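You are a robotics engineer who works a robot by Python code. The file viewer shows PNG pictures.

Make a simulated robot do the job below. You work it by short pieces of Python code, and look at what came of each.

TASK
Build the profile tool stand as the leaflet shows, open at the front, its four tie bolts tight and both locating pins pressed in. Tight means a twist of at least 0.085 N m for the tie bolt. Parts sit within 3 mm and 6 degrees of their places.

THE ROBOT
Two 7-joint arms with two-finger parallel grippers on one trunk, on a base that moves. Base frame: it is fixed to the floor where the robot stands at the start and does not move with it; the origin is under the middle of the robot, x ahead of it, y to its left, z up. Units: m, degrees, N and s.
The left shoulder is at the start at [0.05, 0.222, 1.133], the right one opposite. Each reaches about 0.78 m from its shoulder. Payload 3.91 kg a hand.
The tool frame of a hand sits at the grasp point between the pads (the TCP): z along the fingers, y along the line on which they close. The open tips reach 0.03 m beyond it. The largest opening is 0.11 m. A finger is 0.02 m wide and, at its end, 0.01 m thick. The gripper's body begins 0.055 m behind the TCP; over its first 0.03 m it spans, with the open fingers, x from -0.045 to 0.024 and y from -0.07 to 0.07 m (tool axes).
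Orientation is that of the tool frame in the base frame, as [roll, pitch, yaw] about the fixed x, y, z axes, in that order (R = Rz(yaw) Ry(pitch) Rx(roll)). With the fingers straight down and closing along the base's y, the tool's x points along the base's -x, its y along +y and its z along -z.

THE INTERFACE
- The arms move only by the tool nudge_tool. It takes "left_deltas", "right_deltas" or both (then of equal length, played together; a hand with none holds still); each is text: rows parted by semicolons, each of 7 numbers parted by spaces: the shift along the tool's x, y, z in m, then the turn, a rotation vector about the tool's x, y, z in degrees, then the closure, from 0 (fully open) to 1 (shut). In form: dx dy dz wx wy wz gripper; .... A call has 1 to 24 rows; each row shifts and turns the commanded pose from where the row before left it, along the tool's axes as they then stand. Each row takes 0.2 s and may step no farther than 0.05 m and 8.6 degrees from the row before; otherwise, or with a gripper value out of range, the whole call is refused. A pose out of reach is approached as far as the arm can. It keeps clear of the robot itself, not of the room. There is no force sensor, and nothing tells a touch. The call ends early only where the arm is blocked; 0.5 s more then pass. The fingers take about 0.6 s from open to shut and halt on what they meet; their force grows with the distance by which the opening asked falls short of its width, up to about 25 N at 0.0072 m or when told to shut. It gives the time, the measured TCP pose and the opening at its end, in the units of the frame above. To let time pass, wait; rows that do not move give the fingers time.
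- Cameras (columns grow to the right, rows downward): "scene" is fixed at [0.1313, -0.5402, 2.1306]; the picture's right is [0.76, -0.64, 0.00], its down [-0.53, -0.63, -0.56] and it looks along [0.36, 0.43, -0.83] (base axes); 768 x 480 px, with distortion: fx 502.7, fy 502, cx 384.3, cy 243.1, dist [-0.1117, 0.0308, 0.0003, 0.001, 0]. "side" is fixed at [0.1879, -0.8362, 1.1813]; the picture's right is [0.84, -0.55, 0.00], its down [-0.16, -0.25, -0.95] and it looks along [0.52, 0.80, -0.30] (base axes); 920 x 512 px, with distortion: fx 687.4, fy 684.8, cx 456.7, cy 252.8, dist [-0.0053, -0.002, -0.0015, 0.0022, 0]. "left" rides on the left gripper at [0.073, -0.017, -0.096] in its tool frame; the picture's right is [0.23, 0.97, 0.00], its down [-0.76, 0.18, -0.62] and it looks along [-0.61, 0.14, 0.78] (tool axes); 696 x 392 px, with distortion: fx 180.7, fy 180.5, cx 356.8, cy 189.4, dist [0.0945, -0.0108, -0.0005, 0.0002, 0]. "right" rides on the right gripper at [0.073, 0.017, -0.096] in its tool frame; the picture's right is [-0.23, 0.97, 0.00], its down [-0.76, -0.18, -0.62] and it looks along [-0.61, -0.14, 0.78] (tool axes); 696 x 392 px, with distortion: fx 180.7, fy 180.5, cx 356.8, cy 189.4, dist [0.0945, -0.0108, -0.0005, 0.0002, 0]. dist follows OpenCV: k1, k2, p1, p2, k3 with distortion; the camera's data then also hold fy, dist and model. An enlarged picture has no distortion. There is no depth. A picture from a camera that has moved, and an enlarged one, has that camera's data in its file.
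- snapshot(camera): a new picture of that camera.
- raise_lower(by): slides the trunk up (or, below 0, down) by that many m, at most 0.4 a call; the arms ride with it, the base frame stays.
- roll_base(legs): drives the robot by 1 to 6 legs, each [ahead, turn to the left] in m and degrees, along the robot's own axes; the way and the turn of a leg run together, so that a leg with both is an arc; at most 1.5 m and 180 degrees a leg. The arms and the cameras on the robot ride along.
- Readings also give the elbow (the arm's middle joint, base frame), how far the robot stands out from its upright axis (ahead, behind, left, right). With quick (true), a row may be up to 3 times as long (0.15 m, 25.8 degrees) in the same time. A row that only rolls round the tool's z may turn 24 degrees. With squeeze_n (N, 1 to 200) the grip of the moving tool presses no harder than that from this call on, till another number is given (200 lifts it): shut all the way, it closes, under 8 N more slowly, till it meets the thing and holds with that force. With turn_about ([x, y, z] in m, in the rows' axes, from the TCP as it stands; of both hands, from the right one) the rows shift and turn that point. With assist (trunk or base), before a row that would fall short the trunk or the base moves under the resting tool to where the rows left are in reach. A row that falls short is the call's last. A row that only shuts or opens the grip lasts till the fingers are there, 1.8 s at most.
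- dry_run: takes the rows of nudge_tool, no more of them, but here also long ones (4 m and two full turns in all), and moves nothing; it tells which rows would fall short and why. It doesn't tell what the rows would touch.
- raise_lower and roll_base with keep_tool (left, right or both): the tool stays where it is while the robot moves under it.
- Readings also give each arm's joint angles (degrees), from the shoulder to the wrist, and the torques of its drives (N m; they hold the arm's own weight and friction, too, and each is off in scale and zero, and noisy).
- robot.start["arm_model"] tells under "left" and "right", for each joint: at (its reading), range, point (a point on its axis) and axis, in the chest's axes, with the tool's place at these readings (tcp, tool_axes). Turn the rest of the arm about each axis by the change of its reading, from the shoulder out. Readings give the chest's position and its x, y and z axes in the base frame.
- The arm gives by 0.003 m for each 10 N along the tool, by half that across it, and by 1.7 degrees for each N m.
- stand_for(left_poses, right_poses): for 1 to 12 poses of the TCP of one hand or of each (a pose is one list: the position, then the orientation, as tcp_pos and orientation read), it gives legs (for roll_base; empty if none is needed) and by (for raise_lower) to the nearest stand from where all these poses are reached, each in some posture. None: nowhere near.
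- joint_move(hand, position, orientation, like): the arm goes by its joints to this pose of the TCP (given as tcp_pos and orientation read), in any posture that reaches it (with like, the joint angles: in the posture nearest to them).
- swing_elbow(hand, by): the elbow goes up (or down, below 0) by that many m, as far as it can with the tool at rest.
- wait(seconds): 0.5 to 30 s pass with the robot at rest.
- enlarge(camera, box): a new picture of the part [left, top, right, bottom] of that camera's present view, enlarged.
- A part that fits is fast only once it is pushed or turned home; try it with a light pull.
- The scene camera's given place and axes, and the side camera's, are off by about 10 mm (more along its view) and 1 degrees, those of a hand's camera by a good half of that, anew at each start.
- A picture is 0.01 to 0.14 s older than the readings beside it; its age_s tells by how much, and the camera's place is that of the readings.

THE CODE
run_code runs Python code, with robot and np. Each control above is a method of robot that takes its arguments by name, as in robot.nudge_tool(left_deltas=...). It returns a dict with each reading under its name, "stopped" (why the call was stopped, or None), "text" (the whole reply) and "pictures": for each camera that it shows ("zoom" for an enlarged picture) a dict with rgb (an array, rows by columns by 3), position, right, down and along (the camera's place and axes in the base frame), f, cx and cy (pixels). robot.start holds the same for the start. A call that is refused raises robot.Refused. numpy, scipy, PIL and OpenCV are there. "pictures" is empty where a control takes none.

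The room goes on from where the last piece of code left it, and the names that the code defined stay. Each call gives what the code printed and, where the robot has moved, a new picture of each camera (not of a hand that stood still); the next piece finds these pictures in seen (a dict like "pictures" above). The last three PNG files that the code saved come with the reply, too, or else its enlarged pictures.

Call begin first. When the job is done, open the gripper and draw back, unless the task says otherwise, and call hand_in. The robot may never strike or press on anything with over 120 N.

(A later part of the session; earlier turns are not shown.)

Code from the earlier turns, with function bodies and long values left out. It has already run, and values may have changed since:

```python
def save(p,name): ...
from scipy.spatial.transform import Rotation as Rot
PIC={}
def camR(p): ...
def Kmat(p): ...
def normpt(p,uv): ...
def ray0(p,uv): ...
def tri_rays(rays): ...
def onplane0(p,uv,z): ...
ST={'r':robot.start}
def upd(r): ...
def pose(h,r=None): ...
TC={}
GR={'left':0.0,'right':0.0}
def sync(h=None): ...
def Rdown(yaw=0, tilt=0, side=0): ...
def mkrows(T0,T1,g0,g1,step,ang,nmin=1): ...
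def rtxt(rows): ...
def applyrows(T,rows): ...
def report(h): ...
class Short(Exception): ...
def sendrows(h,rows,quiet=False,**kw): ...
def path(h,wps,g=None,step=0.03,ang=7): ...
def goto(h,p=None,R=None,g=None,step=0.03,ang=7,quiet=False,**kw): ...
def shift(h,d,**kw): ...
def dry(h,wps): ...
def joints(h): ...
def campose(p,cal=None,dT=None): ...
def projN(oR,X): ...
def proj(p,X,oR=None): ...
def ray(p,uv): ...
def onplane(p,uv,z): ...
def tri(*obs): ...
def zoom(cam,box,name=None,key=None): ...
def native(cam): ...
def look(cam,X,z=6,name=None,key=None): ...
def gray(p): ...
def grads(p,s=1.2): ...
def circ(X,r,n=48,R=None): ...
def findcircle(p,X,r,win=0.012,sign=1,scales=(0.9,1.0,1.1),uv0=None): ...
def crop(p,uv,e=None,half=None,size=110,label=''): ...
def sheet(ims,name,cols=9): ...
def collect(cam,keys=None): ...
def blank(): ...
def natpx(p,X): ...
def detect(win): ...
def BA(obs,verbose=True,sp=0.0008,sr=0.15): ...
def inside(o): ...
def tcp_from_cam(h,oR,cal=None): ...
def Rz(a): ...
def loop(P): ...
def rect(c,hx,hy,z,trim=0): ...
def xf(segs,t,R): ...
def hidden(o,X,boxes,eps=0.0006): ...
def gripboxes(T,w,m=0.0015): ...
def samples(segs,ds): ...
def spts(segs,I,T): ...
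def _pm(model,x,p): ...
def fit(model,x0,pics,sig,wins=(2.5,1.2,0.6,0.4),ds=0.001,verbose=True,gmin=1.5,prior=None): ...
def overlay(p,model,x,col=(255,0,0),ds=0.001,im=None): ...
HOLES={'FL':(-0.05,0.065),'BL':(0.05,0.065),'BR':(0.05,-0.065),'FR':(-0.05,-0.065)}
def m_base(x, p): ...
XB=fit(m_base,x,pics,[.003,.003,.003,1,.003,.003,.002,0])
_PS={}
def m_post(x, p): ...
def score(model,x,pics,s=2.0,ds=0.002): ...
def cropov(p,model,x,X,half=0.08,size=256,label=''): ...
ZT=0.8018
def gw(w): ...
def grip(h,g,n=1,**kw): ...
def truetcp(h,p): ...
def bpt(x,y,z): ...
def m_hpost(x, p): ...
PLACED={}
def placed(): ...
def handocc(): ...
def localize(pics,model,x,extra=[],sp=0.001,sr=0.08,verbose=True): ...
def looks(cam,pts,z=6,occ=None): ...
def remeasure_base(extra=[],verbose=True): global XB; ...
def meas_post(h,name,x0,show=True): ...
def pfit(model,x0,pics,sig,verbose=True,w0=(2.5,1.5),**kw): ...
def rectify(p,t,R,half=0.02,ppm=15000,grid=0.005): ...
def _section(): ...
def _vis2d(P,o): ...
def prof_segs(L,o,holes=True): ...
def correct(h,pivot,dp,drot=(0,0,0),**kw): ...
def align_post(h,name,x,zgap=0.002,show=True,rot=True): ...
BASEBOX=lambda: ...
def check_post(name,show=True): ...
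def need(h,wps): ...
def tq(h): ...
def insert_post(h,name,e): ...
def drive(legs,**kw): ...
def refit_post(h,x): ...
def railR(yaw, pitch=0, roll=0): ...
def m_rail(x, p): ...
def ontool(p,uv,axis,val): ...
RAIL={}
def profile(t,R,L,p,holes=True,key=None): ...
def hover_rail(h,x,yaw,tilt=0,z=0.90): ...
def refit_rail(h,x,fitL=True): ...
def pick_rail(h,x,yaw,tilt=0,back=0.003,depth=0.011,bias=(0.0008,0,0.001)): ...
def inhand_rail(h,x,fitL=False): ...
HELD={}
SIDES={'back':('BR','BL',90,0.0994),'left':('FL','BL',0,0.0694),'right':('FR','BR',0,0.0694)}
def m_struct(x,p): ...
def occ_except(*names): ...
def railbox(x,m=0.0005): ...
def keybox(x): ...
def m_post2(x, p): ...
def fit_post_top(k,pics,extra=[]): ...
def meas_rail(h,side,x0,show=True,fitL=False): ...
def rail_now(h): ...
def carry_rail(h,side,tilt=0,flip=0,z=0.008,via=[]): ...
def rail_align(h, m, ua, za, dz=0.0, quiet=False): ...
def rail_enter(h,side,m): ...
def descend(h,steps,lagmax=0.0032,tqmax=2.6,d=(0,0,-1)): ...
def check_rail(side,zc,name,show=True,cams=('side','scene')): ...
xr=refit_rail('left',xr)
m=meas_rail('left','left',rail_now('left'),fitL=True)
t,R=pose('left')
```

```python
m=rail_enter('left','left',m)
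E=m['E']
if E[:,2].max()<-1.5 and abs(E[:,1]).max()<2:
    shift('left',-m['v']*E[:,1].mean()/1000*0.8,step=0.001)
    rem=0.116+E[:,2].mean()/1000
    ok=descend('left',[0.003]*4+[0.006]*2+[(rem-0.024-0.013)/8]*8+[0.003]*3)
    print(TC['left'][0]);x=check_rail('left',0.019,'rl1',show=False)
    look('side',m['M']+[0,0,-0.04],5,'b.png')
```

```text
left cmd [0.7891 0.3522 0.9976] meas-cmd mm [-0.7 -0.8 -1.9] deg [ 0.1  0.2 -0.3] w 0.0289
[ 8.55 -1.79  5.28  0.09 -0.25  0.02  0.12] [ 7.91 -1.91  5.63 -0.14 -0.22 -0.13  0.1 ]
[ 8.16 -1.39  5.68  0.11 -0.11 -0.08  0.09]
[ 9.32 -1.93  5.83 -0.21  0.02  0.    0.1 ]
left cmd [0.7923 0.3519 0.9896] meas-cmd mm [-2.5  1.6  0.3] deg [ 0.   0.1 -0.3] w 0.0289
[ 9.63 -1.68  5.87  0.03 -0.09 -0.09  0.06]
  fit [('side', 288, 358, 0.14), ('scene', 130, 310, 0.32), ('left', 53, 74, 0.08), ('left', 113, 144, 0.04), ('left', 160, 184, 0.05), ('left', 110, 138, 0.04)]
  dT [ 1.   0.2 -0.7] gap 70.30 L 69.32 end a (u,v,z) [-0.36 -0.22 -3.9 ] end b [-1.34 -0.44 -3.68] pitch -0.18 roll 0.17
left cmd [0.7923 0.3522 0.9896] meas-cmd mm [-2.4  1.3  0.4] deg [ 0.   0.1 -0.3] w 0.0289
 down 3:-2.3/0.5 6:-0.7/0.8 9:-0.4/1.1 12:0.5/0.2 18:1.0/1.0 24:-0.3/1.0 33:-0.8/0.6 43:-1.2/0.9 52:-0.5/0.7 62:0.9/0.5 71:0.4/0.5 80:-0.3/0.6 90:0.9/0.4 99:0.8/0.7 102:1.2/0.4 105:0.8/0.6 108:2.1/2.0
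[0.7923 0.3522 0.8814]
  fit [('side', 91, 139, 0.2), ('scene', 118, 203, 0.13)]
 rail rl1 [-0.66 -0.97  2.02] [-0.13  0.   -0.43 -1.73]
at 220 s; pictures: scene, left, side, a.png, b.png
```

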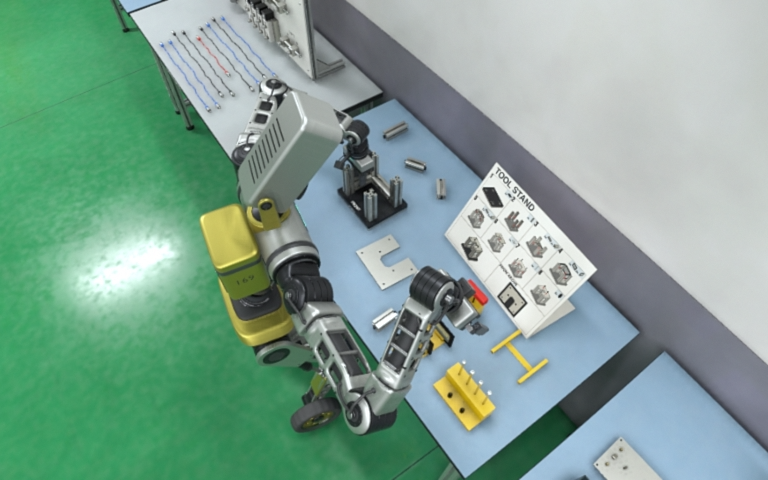

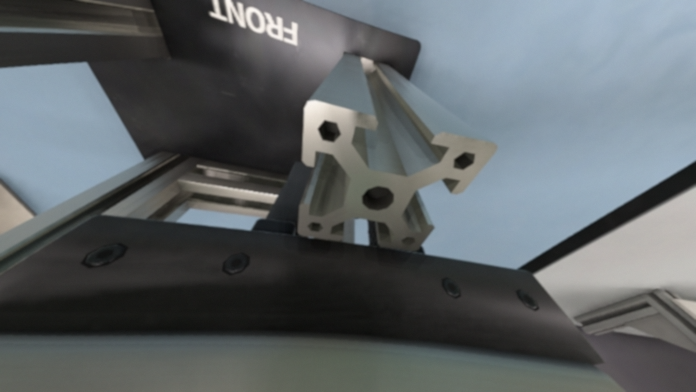

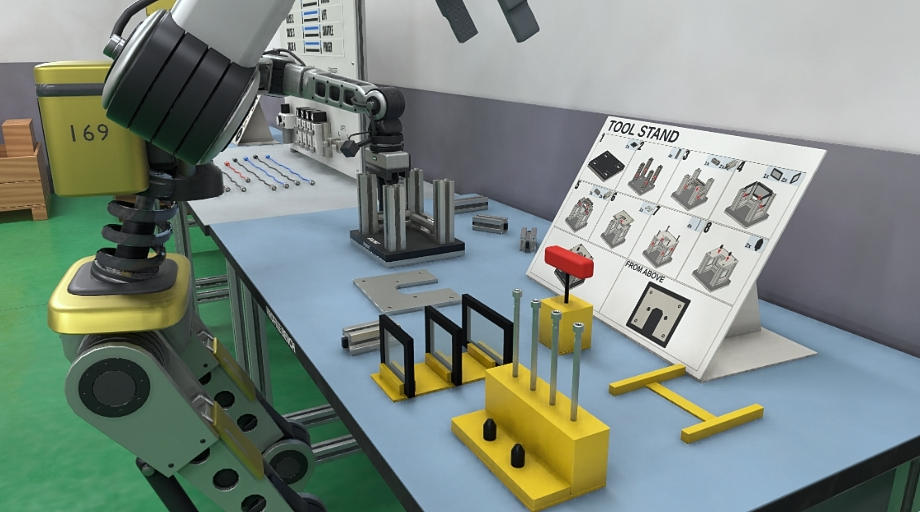

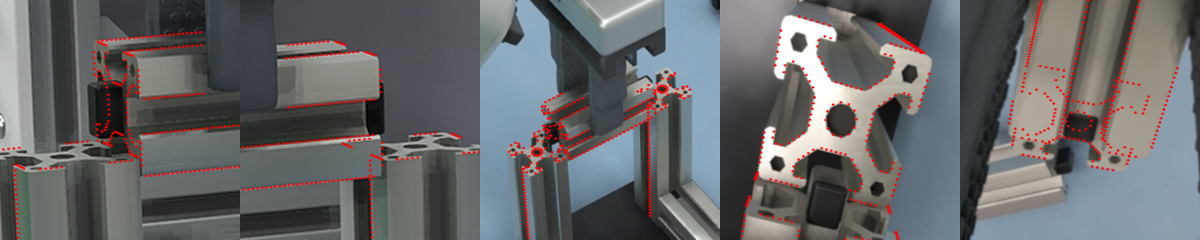

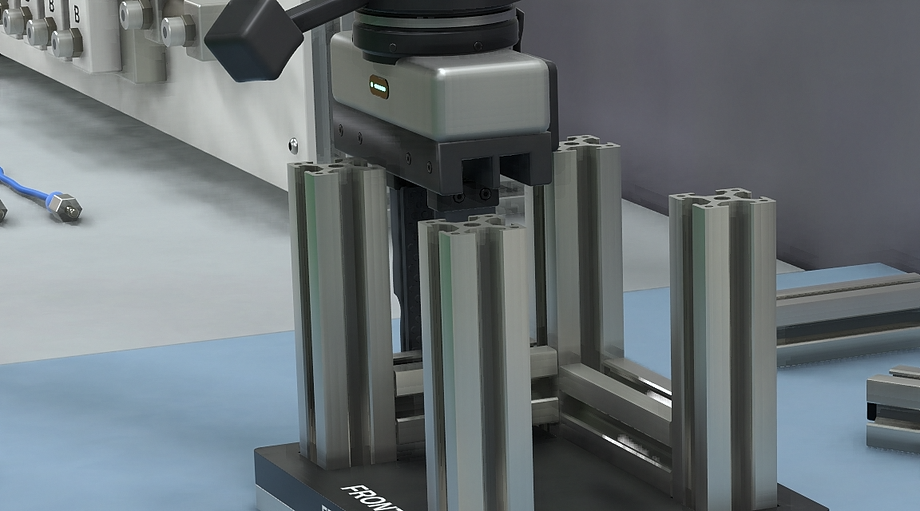

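```python
shift('left',[0,0,0.0015],step=0.001)
grip('left',gw(0.034));grip('left',gw(0.046));shift('left',[0,0,0.13],step=0.015)
x=check_rail('left',0.015,'rl1',cams=('side','scene','left'))
look('side',bpt(0,0,0.03),6,'b.png')
```

```text
left cmd [0.7923 0.3522 0.8829] meas-cmd mm [-2.   0.3  0.1] deg [-0.  -0.  -0.4] w 0.0289
left width 0.0343
left width 0.0458
left cmd [0.7923 0.3522 1.0129] meas-cmd mm [-3.1  0.1 -0.6] deg [-0.  -0.  -0.4] w 0.0458
  fit [('side', 80, 140, 0.24), ('scene', 202, 408, 0.27), ('left', 201, 205, 0.1)]
 rail rl1 [-0.14 -0.79 -0.03] [-0.32  0.   -0.11 -0.95]
at 224 s; pictures: scene, left, side, a.png, b.png
```

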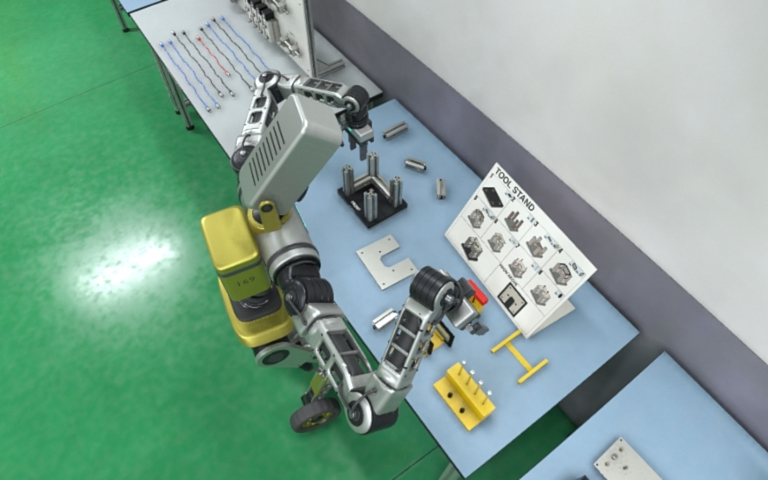

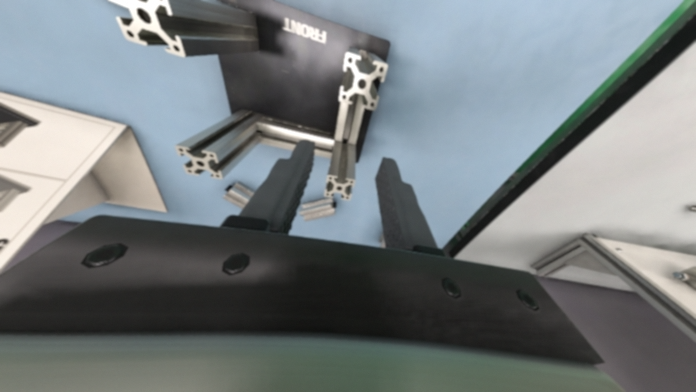

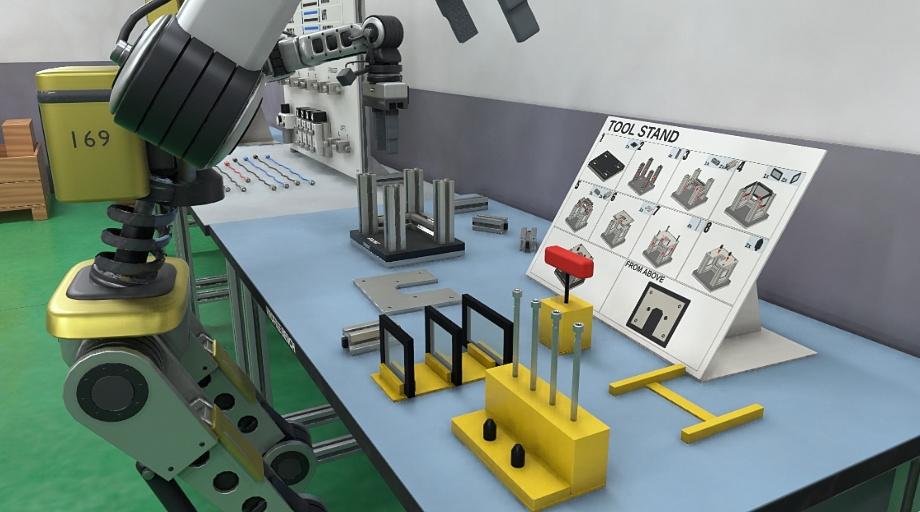

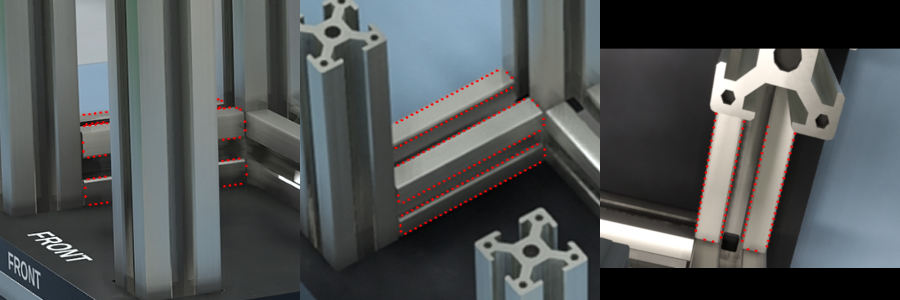

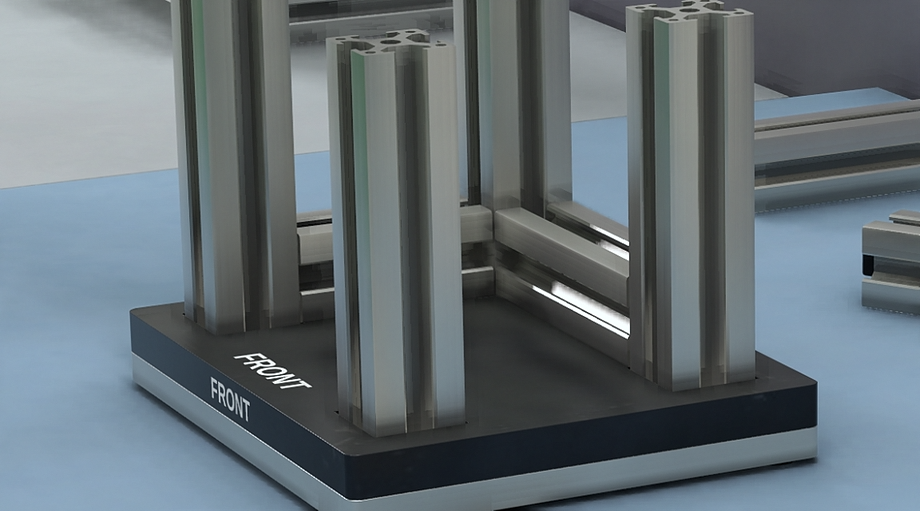

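```python
for k,yaws in [('S2',(116,)),('S3',(48.8,)),('L1',(-2.9,))]:
    x=RAIL[k]
    for ya in yaws:
        for th in ((0,) if k!='L1' else (15,25)): print(k,ya,th,dry('left',[([0.9,0.33,1.03],Rdown(ya,th)),(np.r_[x[:2],0.95],None),(np.r_[x[:2],0.852],None)])[:330])
p=look('scene',[0.58,-0.1,0.82],5,'a.png','sc_s4')
p=look('side',[0.60,-0.12,0.84],4,'b.png','si_s4')
```

```text
S2 116 0 every row is in reach
S3 48.8 0 left hand would fall short: row 5 (row 5: the arm is stretched; short by 0.024 m and 0.0 degrees; the last pose is in reach with the trunk moved by -0.05 m; with assist the robot looks for a place from which the rows are in reach)
L1 -2.9 15 left hand would fall short: row 3, 4 (row 3: joint 7 at its end (1 is at the shoulder); short by 0.005 m and 0.0 degrees; another posture of the arm reaches the last pose; with assist the robot looks for a place from which the rows are in reach)
L1 -2.9 25 every row is in reach
at 224 s; pictures: scene, side, a.png, b.png
```

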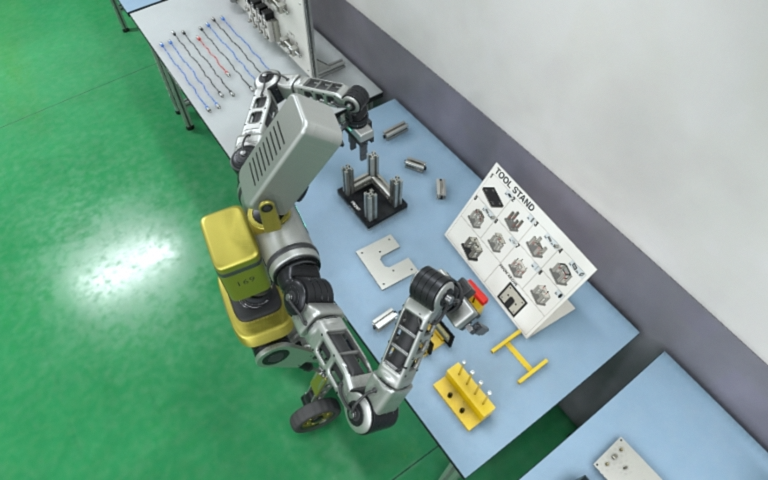

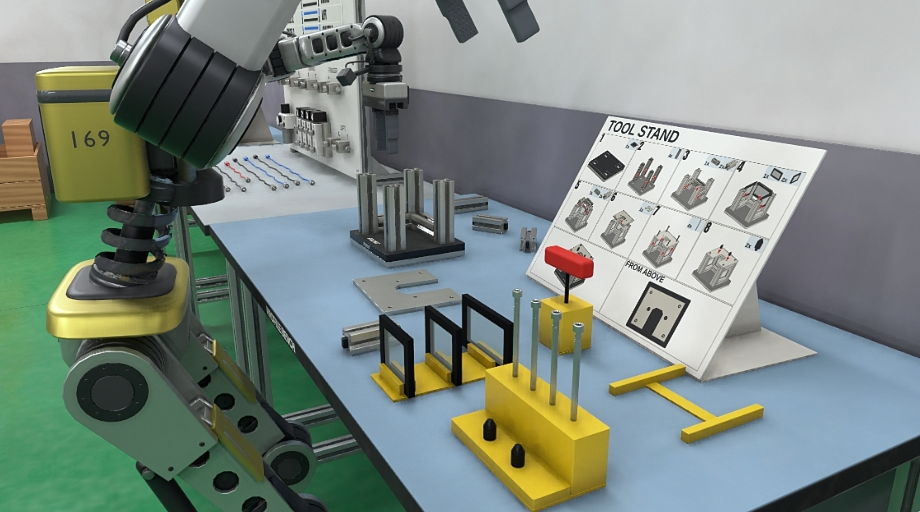

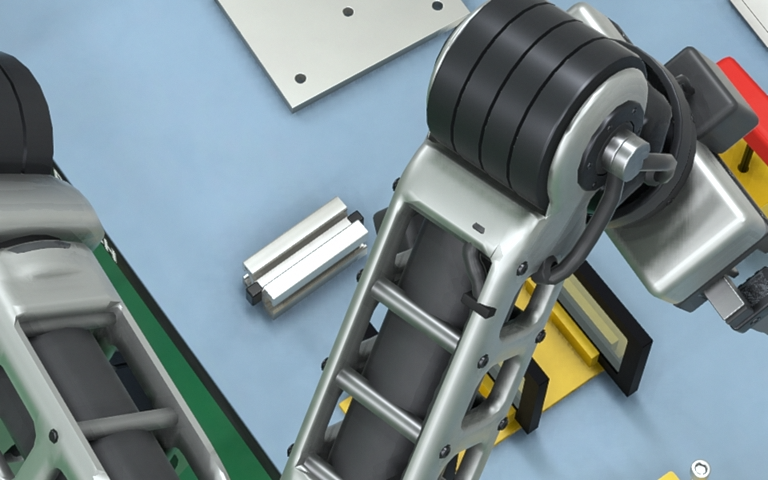

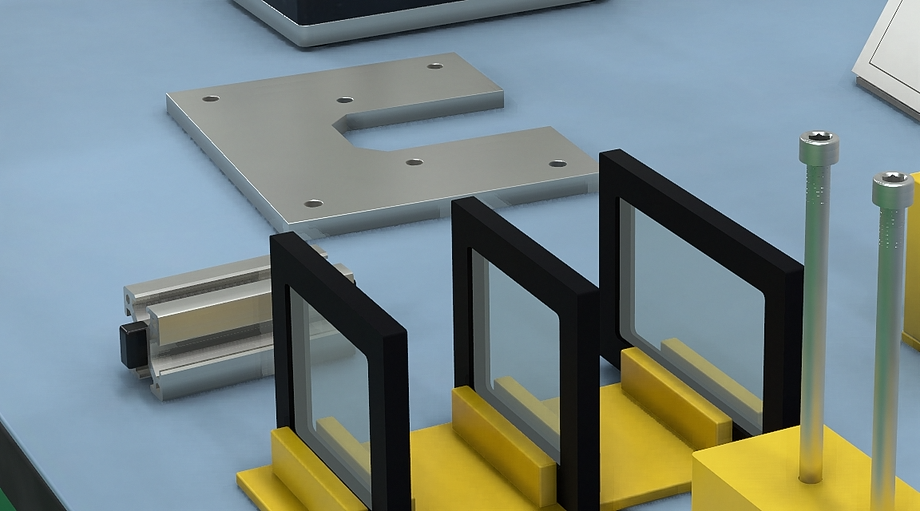

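```python
pp=PIC['sc_s4'];A=onplane(pp,(255,277),ZT+0.03);B=onplane(pp,(353,212),ZT+0.03);c=(A+B)/2;c[2]=ZT+0.015
RAIL['S4']=pfit(m_rail,[*c,np.degrees(np.arctan2(*(B-A)[1::-1])),0.0694,0,0],[pp,PIC['si_s4']],[.003,.003,0,4,0,0,0],w0=(4,3,2));print(RAIL['S4'])
goto('left',[0.9,0.33,1.03],Rdown(116),ang=8)
xr=RAIL['S2'].copy();xr[3]+=180;xr[4]=0.0694;hover_rail('left',xr,xr[3],z=0.90)
xr=refit_rail('left',xr,False)
xh=pick_rail('left',xr,xr[3],back=0.006,depth=0.009,bias=(0.0015,0,0.0015))
HELD['left']=(np.array([-0.0055,0.001,0.036]),Rdown(0).inv()*railR(0),0.0694)
carry_rail('left','right',via=[([0.93,0.27,1.04],Rdown(60))])
m=meas_rail('left','right',rail_now('left'))
```

```text
fit [('scene', 179, 477, 0.37), ('side', 289, 530, 0.13)]
[ 0.5384 -0.0796  0.8168 -2.3716  0.0694  0.      0.    ]
left cmd [0.9  0.33 1.03] meas-cmd mm [-2.1 -0.9 -0.5] deg [ 0.2  0.1 -0.2] w 0.0458
left cmd [1.0087 0.3112 0.9   ] meas-cmd mm [-2.  -0.6 -0.7] deg [ 0.1  0.2 -0.2] w 0.0552
[ 88.8  28.  -96.3  45.  -85.9  84.5 -32.8] [0.7532, 0.4451, 1.1169]
  fit [('left', 179, 239, 0.09), ('left', 239, 266, 0.06)]
[  1.0074   0.3079   0.8163 116.2962   0.0694   0.       0.    ] [-1.2993 -3.302  -0.5029  0.2693  0.    ] [ 0.0526  0.0718  0.2455 85.9682  0.    ]
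left cmd [1.0116 0.3025 0.8543] meas-cmd mm [-3.8  0.4 -1.7] deg [ 0.   0.2 -0.1] w 0.0552
left width 0.0341
left width 0.0291
left cmd [1.0116 0.3025 0.8843] meas-cmd mm [-1.4  0.2 -0. ] deg [-0.   0.3 -0.1] w 0.0291
left cmd [0.7816 0.2237 1.0027] meas-cmd mm [-2.6  1.2 -0.7] deg [-0.2  0.1 -0.2] w 0.0291
[  99.5   40.8  -87.8  109.6  -80.2   95.2 -100.6]
  fit [('side', 304, 373, 0.11), ('scene', 104, 325, 0.39), ('left', 85, 88, 0.05), ('left', 165, 195, 0.07), ('left', 204, 223, 0.06), ('left', 158, 192, 0.06)]
  dT [ 0.9  0.3 -0.4] gap 69.71 L 69.40 end a (u,v,z) [-2.02  1.32  7.51] end b [-2.34  1.41  7.21] pitch 0.25 roll -0.55
at 242 s; pictures: scene, left, side, a.png
```

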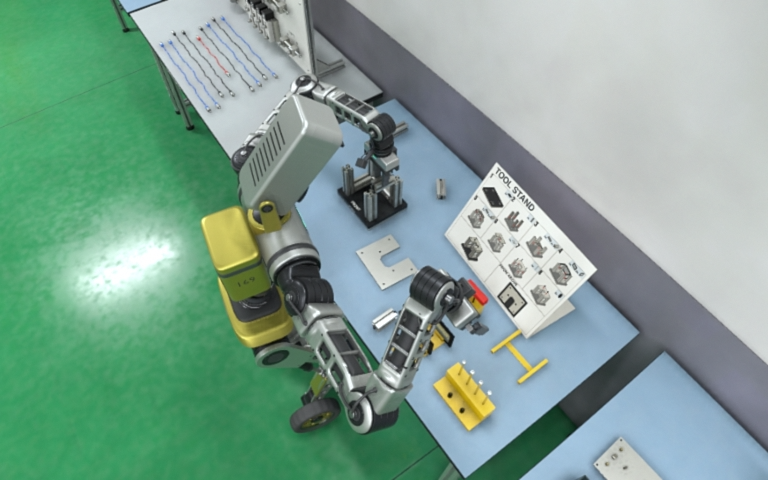

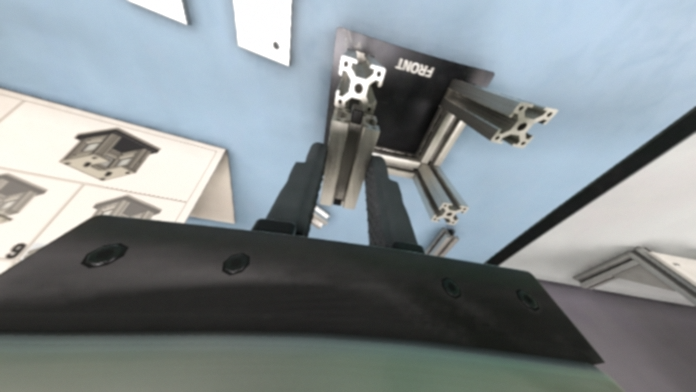

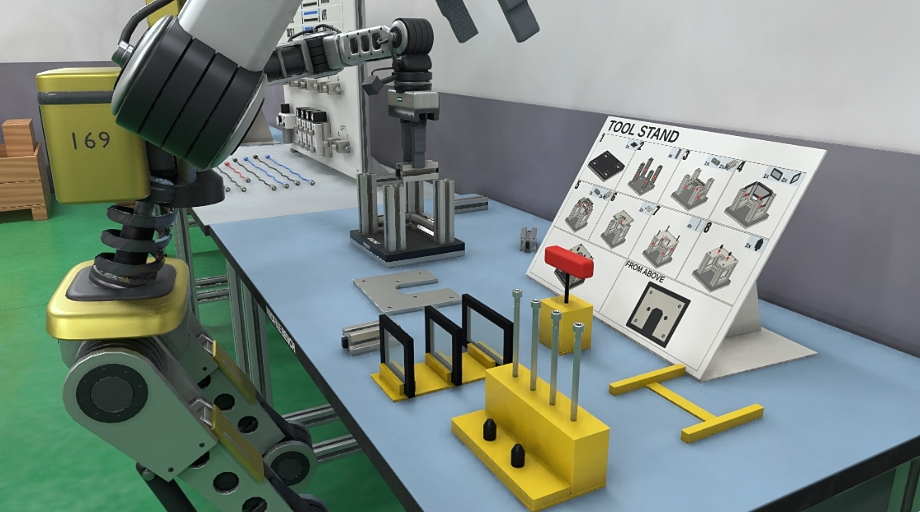

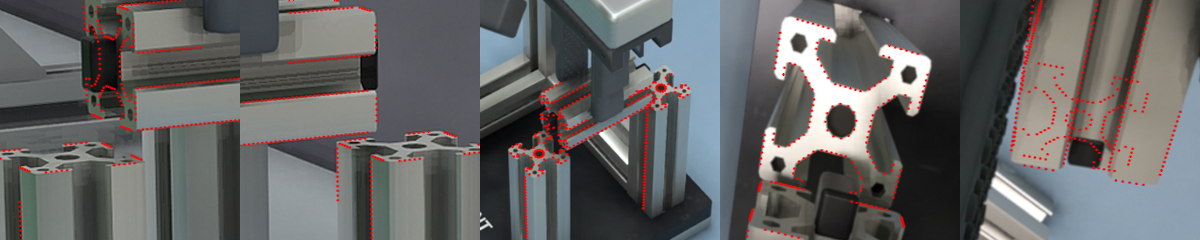

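```python
m=rail_enter('left','right',m)
E=m['E']
if E[:,2].max()<-1.5 and abs(E[:,1]).max()<2:
    shift('left',-m['v']*E[:,1].mean()/1000*0.8,step=0.001)
    rem=0.116+E[:,2].mean()/1000
    ok=descend('left',[0.003]*4+[0.006]*2+[(rem-0.024-0.014)/8]*8+[0.003]*3)
    print(TC['left'][0]);x=check_rail('right',0.020,'rr1',show=False)
    if ok:
        grip('left',gw(0.034));grip('left',gw(0.046));shift('left',[0,0,0.13],step=0.015)
        x=check_rail('right',0.015,'rr1',cams=('side','scene','left'))
    look('side',bpt(0,0,0.03),6,'b.png')
```

```text
left cmd [0.78   0.222  0.9998] meas-cmd mm [-2.6  1.   0.7] deg [-0.   0.2 -0.2] w 0.0291
[10.42 -0.34  6.11 -0.2  -0.24 -0.1   0.12] [10.41  0.19  5.62 -0.02 -0.28 -0.16  0.08]
[10.22 -0.17  5.74  0.03 -0.15 -0.12  0.04]
[10.65 -1.25  6.12 -0.54 -0.01  0.01  0.01]
left cmd [0.7834 0.2217 0.9918] meas-cmd mm [-3.1  0.6 -0.9] deg [-0.3  0.2 -0.3] w 0.0291
[11.19 -0.99  5.7   0.37 -0.17 -0.08  0.08]
  fit [('side', 316, 384, 0.09), ('scene', 95, 287, 0.42), ('left', 66, 76, 0.1), ('left', 147, 174, 0.06), ('left', 190, 221, 0.07), ('left', 141, 165, 0.06)]
  dT [0.8 0.9 0.1] gap 70.26 L 69.40 end a (u,v,z) [-0.21 -0.39 -4.25] end b [-1.07 -0.21 -4.2 ] pitch -0.03 roll -0.08
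left cmd [0.7834 0.2219 0.9918] meas-cmd mm [-3.   0.3 -0.9] deg [-0.3  0.2 -0.3] w 0.0291
 down 3:-0.1/0.7 6:0.9/1.2 9:-0.9/1.1 12:0.3/0.5 18:2.2/0.5 24:-0.6/0.4 33:1.2/0.9 42:0.1/1.0 52:1.0/0.8 61:1.1/0.4 70:1.3/0.4 79:1.1/0.3 89:-0.0/0.7 98:-1.3/0.5 101:0.3/0.7 104:0.3/0.3 107:-0.6/0.6
[0.7834 0.2219 0.885 ]
  fit [('side', 263, 295, 0.11), ('scene', 77, 156, 0.29)]
 rail rr1 [-0.09  0.38 -0.59] [ 0.77  0.    0.28 -4.2 ]
left width 0.034
left width 0.0464
left cmd [0.7834 0.2219 1.015 ] meas-cmd mm [-2.   1.  -0.8] deg [-0.2  0.1 -0.3] w 0.0464
  fit [('side', 343, 418, 0.11), ('scene', 151, 402, 0.41), ('left', 200, 202, 0.05)]
 rail rr1 [-0.88 -0.38  0.35] [-0.22  0.   -0.03  0.48]
at 266 s; pictures: scene, left, side, a.png, b.png
```

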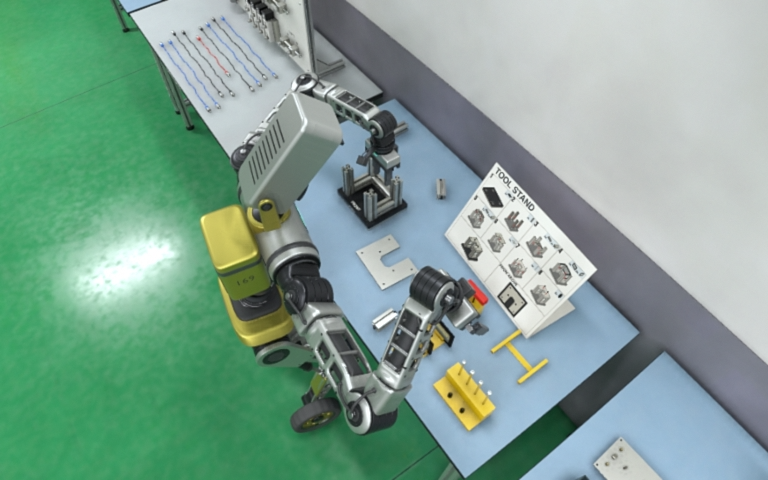

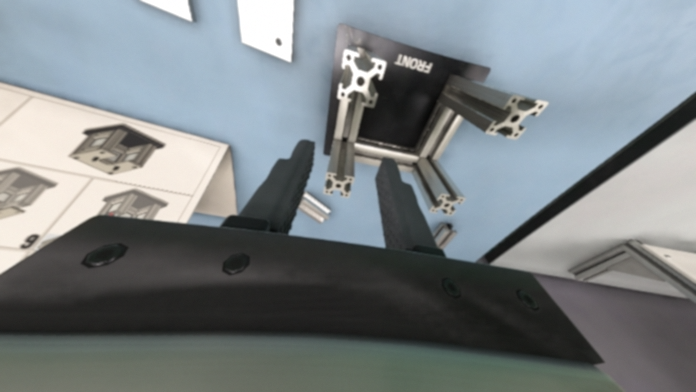

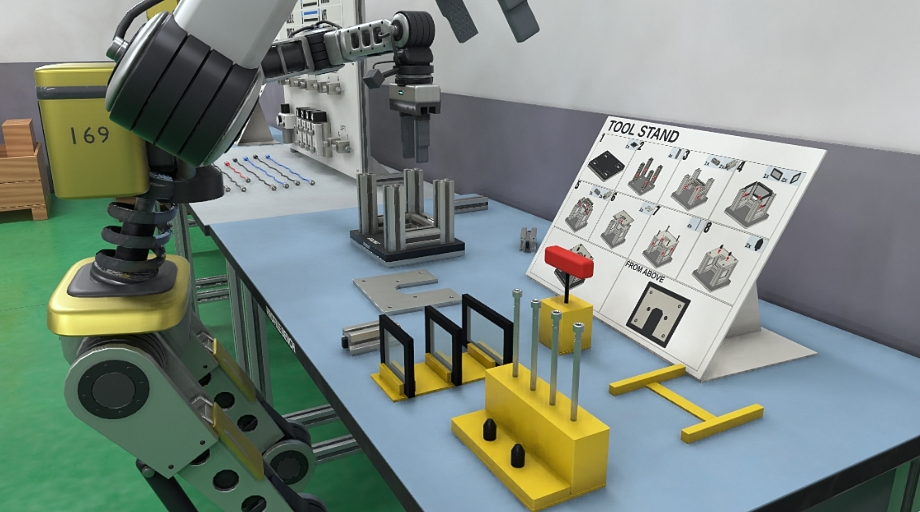

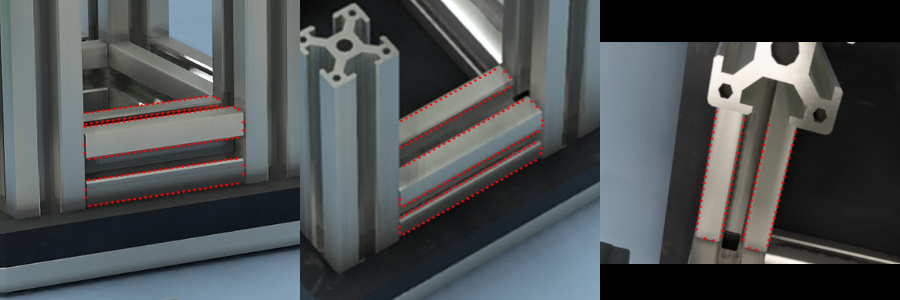

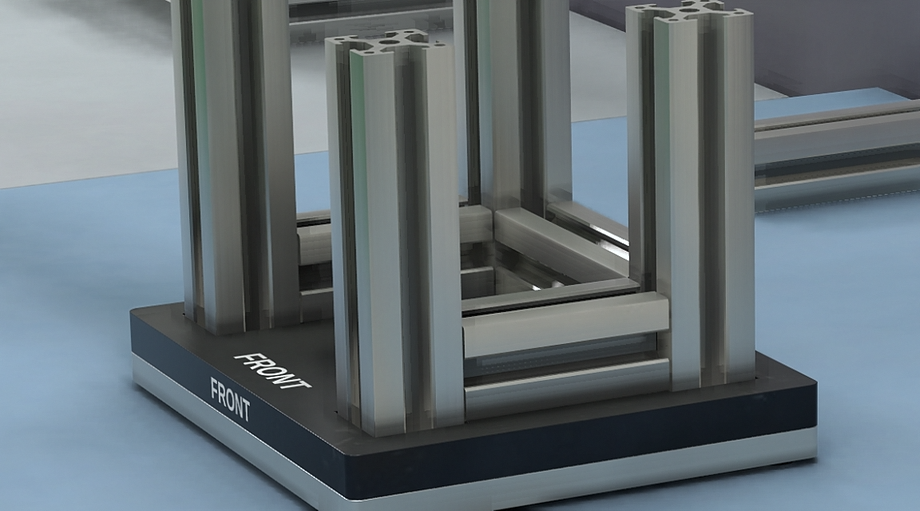

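```python
goto('left',[0.76,0.30,1.08]);goto('left',[0.68,0.52,1.10],Rdown(-20))
drive([[0,17.5]])
print(dry('right',[([0.62,-0.28,1.06],Rdown(80))]))
goto('right',[0.62,-0.28,1.06],Rdown(80),g=gw(0.03));print(joints('right'),ST['r']['right_elbow'])
look('right',[0.585,-0.2,0.85],2.5,'a.png','r_pan')
look('side',[0.585,-0.2,0.845],4,'b.png','si_pan')
```

```text
left cmd [0.76 0.3  1.08] meas-cmd mm [-0.8  2.2 -0.5] deg [-0.4  0.1 -0.4] w 0.0464
left cmd [0.68 0.52 1.1 ] meas-cmd mm [ 21.1 -54.6  -6.3] deg [-0.   0.3  3.9] w 0.0464
None [0.3541, 0.1929, 2.6] [0.3543, 0.1911, 1.124]
every row is in reach
right cmd [ 0.62 -0.28  1.06] meas-cmd mm [-0.2  0.6 -0. ] deg [ 0.  -0.  -0.1] w 0.0303
[  88.7  108.1  -64.8  115.8  101.3 -111.3  -67.1] [0.3544, -0.3214, 1.1428]
at 274 s; pictures: scene, right, left, side, a.png, b.png
```

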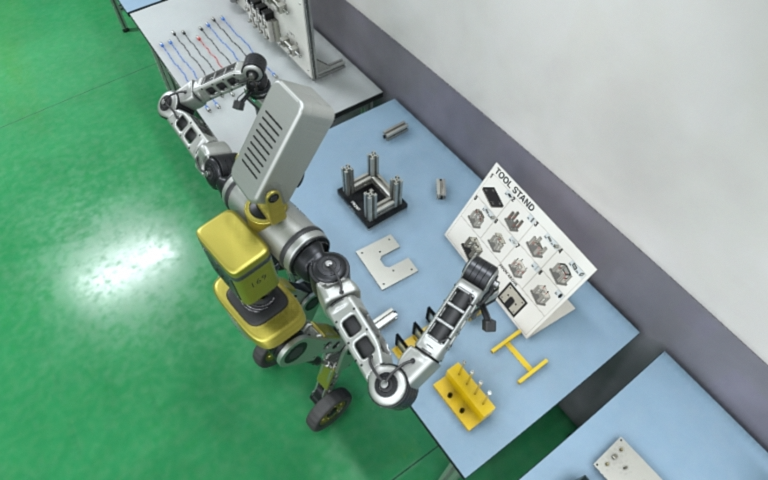

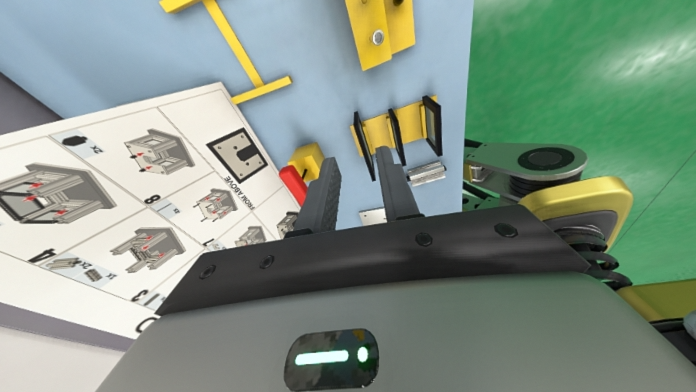

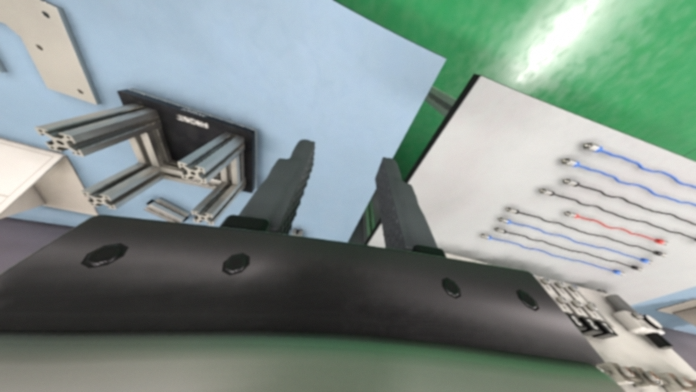

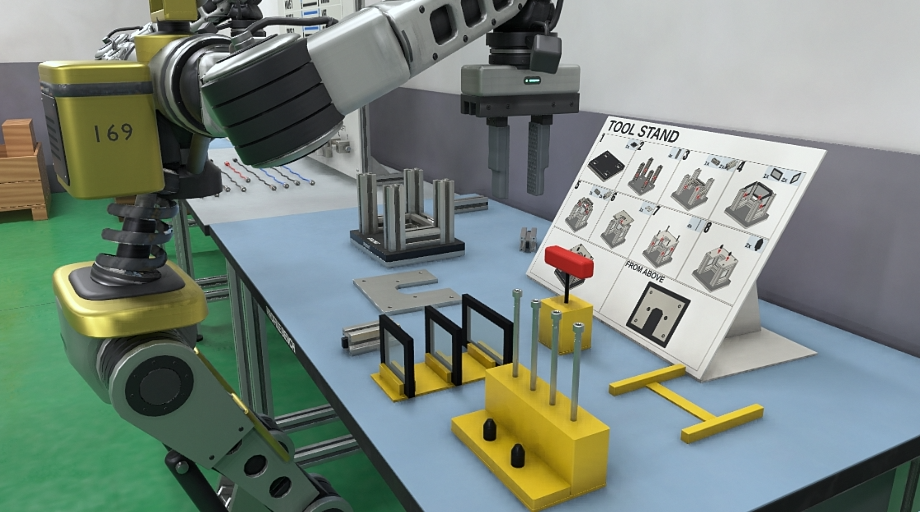

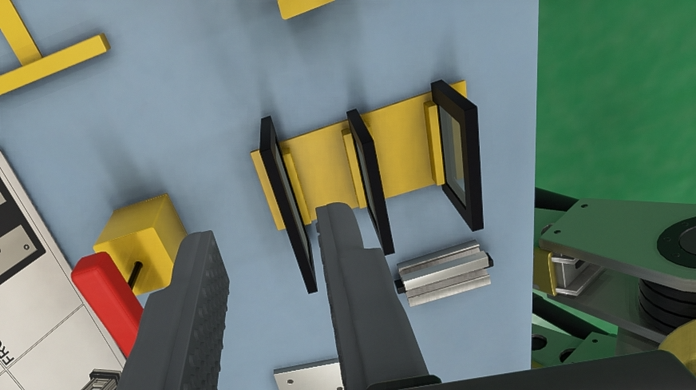

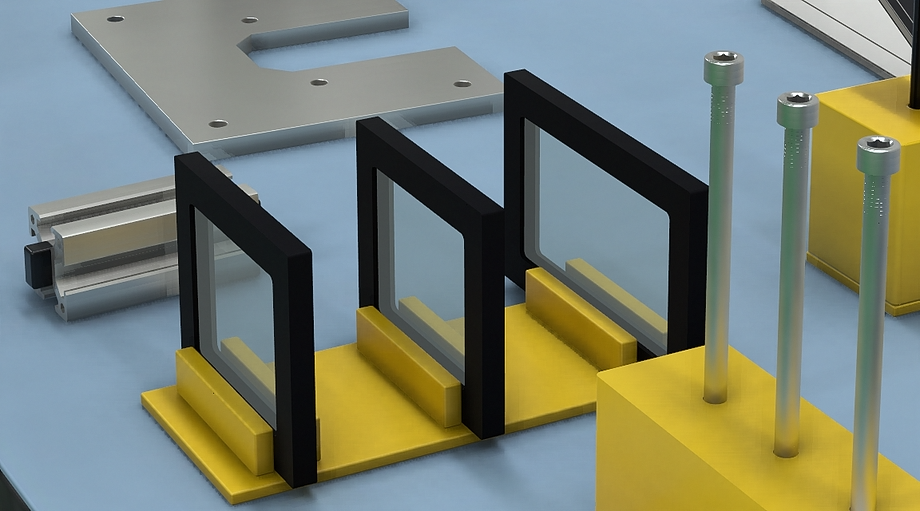

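```python
def sendrows(h,rows,quiet=False,**kw):
    for i in range(0,len(rows),24):
        ch=rows[i:i+24]
        r=upd(robot.nudge_tool(**{h+'_deltas':rtxt(ch)},**kw))
        TC[h]=applyrows(TC[h],ch); GR[h]=ch[-1][6]
        p,R=pose(h);off=np.linalg.norm(p-TC[h][0]);ao=np.degrees((R*TC[h][1].inv()).magnitude())
        if r['stopped'] or 'short' in r['text'] or off>sendrows.tol or ao>3:
            print('STOPPED',r['stopped'],r['text'][-400:]); report(h); sync(h); raise Short(str(r['stopped']))
    if not quiet: report(h)
    return r
sendrows.tol=0.012
def box_segs(hf,o,trim=0.0015,rr=0.0008):
    segs=[];hf=np.array(hf)
    for a in range(3):
        b,c=(a+1)%3,(a+2)%3
        for sb in(1,-1):
            for sc in(1,-1):
                if (o[b]*sb>hf[b])!=(o[c]*sc>hf[c]): segs.append((a,b,c,sb,sc))
    return segs
def box_model(t,R,hf,p,key=None,trim=0.002,rr=0.0008):
    k=(id(p),'box',key);o=R.inv().apply(campose(p)[0]-t)
    if k not in _PS: _PS[k]=(box_segs(hf,o),o)
    out=[];o=_PS[k][1]
    for a,b,c,sb,sc in _PS[k][0]:
        q=np.zeros(3);q[b]=sb*(hf[b]-rr);q[c]=sc*(hf[c]-rr);d=o-q;n=np.zeros(3);n[b]=d[c];n[c]=-d[b];n/=np.linalg.norm(n)
        if n[b]*sb+n[c]*sc<0: n=-n
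        q=q+n*rr;e=np.zeros(3);e[a]=hf[a]-min(trim,hf[a]*0.4);out.append((q-e,q+e))
    return xf(out,t,R)
def panR(x): return Rz(x[3])*Rot.from_euler('y',x[7],degrees=True)*Rot.from_euler('x',x[8],degrees=True)
def m_panel(x,p):
    # top centre xyz, yaw (of its length), W,H,T,pitch,roll
    R=panR(x);t=np.array(x[:3])-R.apply([0,0,x[5]/2]);return box_model(t,R,[x[4]/2,x[6]/2,x[5]/2],p),[]
def panbox(x,m=0.001): R=panR(x);return (np.array(x[:3])-R.apply([0,0,x[5]/2]),R,[x[4]/2+m,x[6]/2+m,x[5]/2+m])
PAN={};rp,sp_=PIC['r_pan'],PIC['si_pan']
for k,(a1,a2,b1,b2) in {'p1':((302,252),(472,107),(185,153),(478,228)),'p2':((492,211),(362,122),(367,118),(389,252)),'p3':((697,187),(265,122),(515,71),(314,290))}.items():
    A,ea=tri((sp_,a1),(rp,a2));B,eb=tri((sp_,b1),(rp,b2));print(k,A,ea,B,eb,np.linalg.norm(A-B))
    PAN[k]=np.r_[(A+B)/2,np.degrees(np.arctan2(*(B-A)[1::-1])),np.linalg.norm(A-B),0.07,0.0075,0,0]
ims=[]
for k in PAN:
    x=PAN[k];pics=looks('right',[x[:3]-[0,0,0.02]],5)+looks('side',[x[:3]-[0,0,0.033]],6)
    for p in pics: p['occ']=handocc()+[panbox(PAN[j]) for j in PAN if j!=k]
    x=pfit(m_panel,x,pics,[.003,.003,.003,2,.003,.004,.001,0,1.5],w0=(4,3,2));PAN[k]=x;print(k,x)
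    ims+=[cropov(p,m_panel,x,x[:3]-[0,0,0.03],0.06,300) for p in pics]
sheet(ims[::2]+ims[1::2],'a.png',3)
```

```text
p1 [ 0.5113 -0.2359  0.8783] [0.05 0.05] [ 0.5179 -0.1543  0.8775] [0.73 0.73] 0.08190118171581827
p2 [ 0.5683 -0.2507  0.881 ] [4.11 4.11] [ 0.5778 -0.1597  0.8777] [0.76 0.76] 0.09148541063898781
p3 [ 0.6201 -0.275   0.8857] [2.89 2.89] [ 0.6374 -0.151   0.8785] [0.02 0.02] 0.12534995284747624
  fit [('right', 205, 294, 0.07), ('side', 256, 294, 0.03)]
p1 [ 0.515  -0.1931  0.8784 85.3209  0.0857  0.0679  0.0063  0.      0.0558]
  fit [('right', 196, 279, 0.07), ('side', 211, 308, 0.03)]
p2 [ 0.5745 -0.204   0.8776 85.3049  0.0954  0.066   0.0074  0.     -0.0493]
  fit [('right', 139, 228, 0.05), ('side', 245, 288, 0.01)]
p3 [ 0.6307 -0.2084  0.8778 85.2067  0.0997  0.0586  0.014   0.     -0.1285]
at 274 s; pictures: a.png
```

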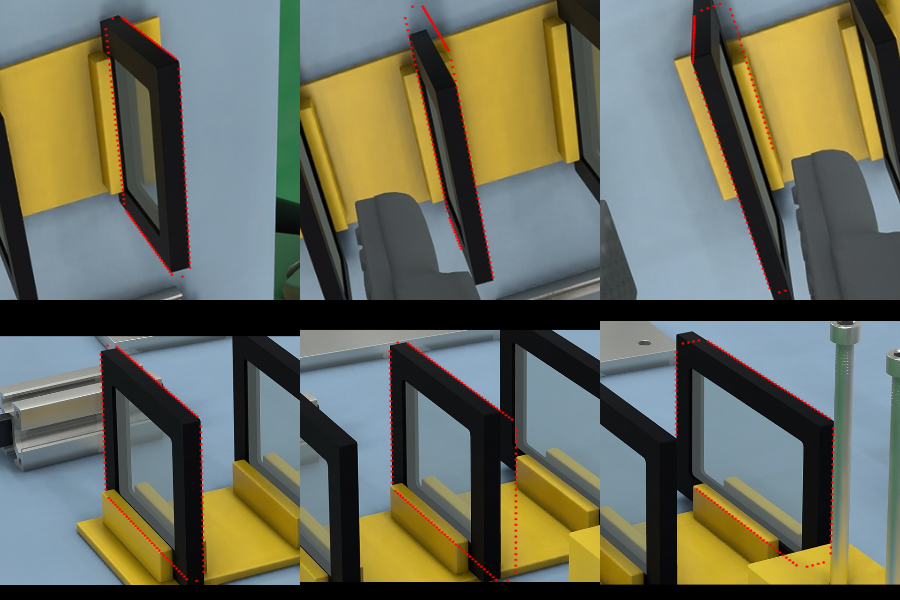

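```python
d=Rz(-4.7).apply([1,0,0]);c1=np.array([0.5148,-0.1945,0.878])
for i,k in enumerate(['p1','p2','p3']): PAN[k]=np.r_[c1+d*0.06*i,85.3,0.084 if i<2 else 0.114,0.072,0.0078,0,0]
x=PAN['p3'];goto('right',[x[0],x[1],0.99],Rdown(85.3));goto('right',[x[0],x[1],0.945],step=0.015);print(joints('right'))
rack=[(np.r_[c1[:2]+d[:2]*0.06*i,ZT+0.01],Rz(85.3),[0.032,0.0105,0.011]) for i in range(3)]
ims=[]
for k in PAN:
    x=PAN[k];u=Rz(85.3).apply([1,0,0]);pics=looks('right',[x[:3]-[0,0,0.02]-u*0.03,x[:3]+u*0.03],4)+looks('side',[x[:3]-[0,0,0.033]],6)
    for p in pics: p['occ']=handocc()+[panbox(PAN[j],0.002) for j in PAN if j!=k]+rack
    x=pfit(m_panel,x,pics,[.002,.002,.002,1,.002,.002,.001,0,1.],w0=(2.5,2));PAN[k]=x;print(k,x)
    ims+=[cropov(p,m_panel,x,x[:3]-[0,0,0.03],0.06,300) for p in pics[::2]]
sheet(ims[::2]+ims[1::2],'a.png',3)
```

```text
right cmd [ 0.6344 -0.2043  0.99  ] meas-cmd mm [ 0.9  1.  -1.2] deg [-0.  -0.1 -0.1] w 0.0303
right cmd [ 0.6344 -0.2043  0.945 ] meas-cmd mm [-0.1 -1.  -0.3] deg [ 0.1 -0.2 -0.1] w 0.0303
[ 76.1 105.9 -78.2 130.6  91.8 -86.2 -57.2]
  fit [('right', 123, 128, 0.06), ('right', 122, 132, 0.12), ('side', 198, 209, 0.12)]
p1 [ 0.5153 -0.1931  0.8779 85.4968  0.085   0.0763  0.0063  0.      0.3654]
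  fit [('right', 127, 136, 0.03), ('right', 129, 138, 0.03), ('side', 207, 213, 0.02)]
p2 [ 0.5751 -0.1975  0.878  85.0998  0.0864  0.0806  0.0062  0.     -0.0443]
  fit [('right', 161, 177, 0.02), ('right', 157, 170, 0.02), ('side', 161, 233, 0.01)]
p3 [ 0.6357 -0.2026  0.877  85.2079  0.1162  0.0727  0.0072  0.     -0.0253]
at 276 s; pictures: scene, right, side, a.png
```

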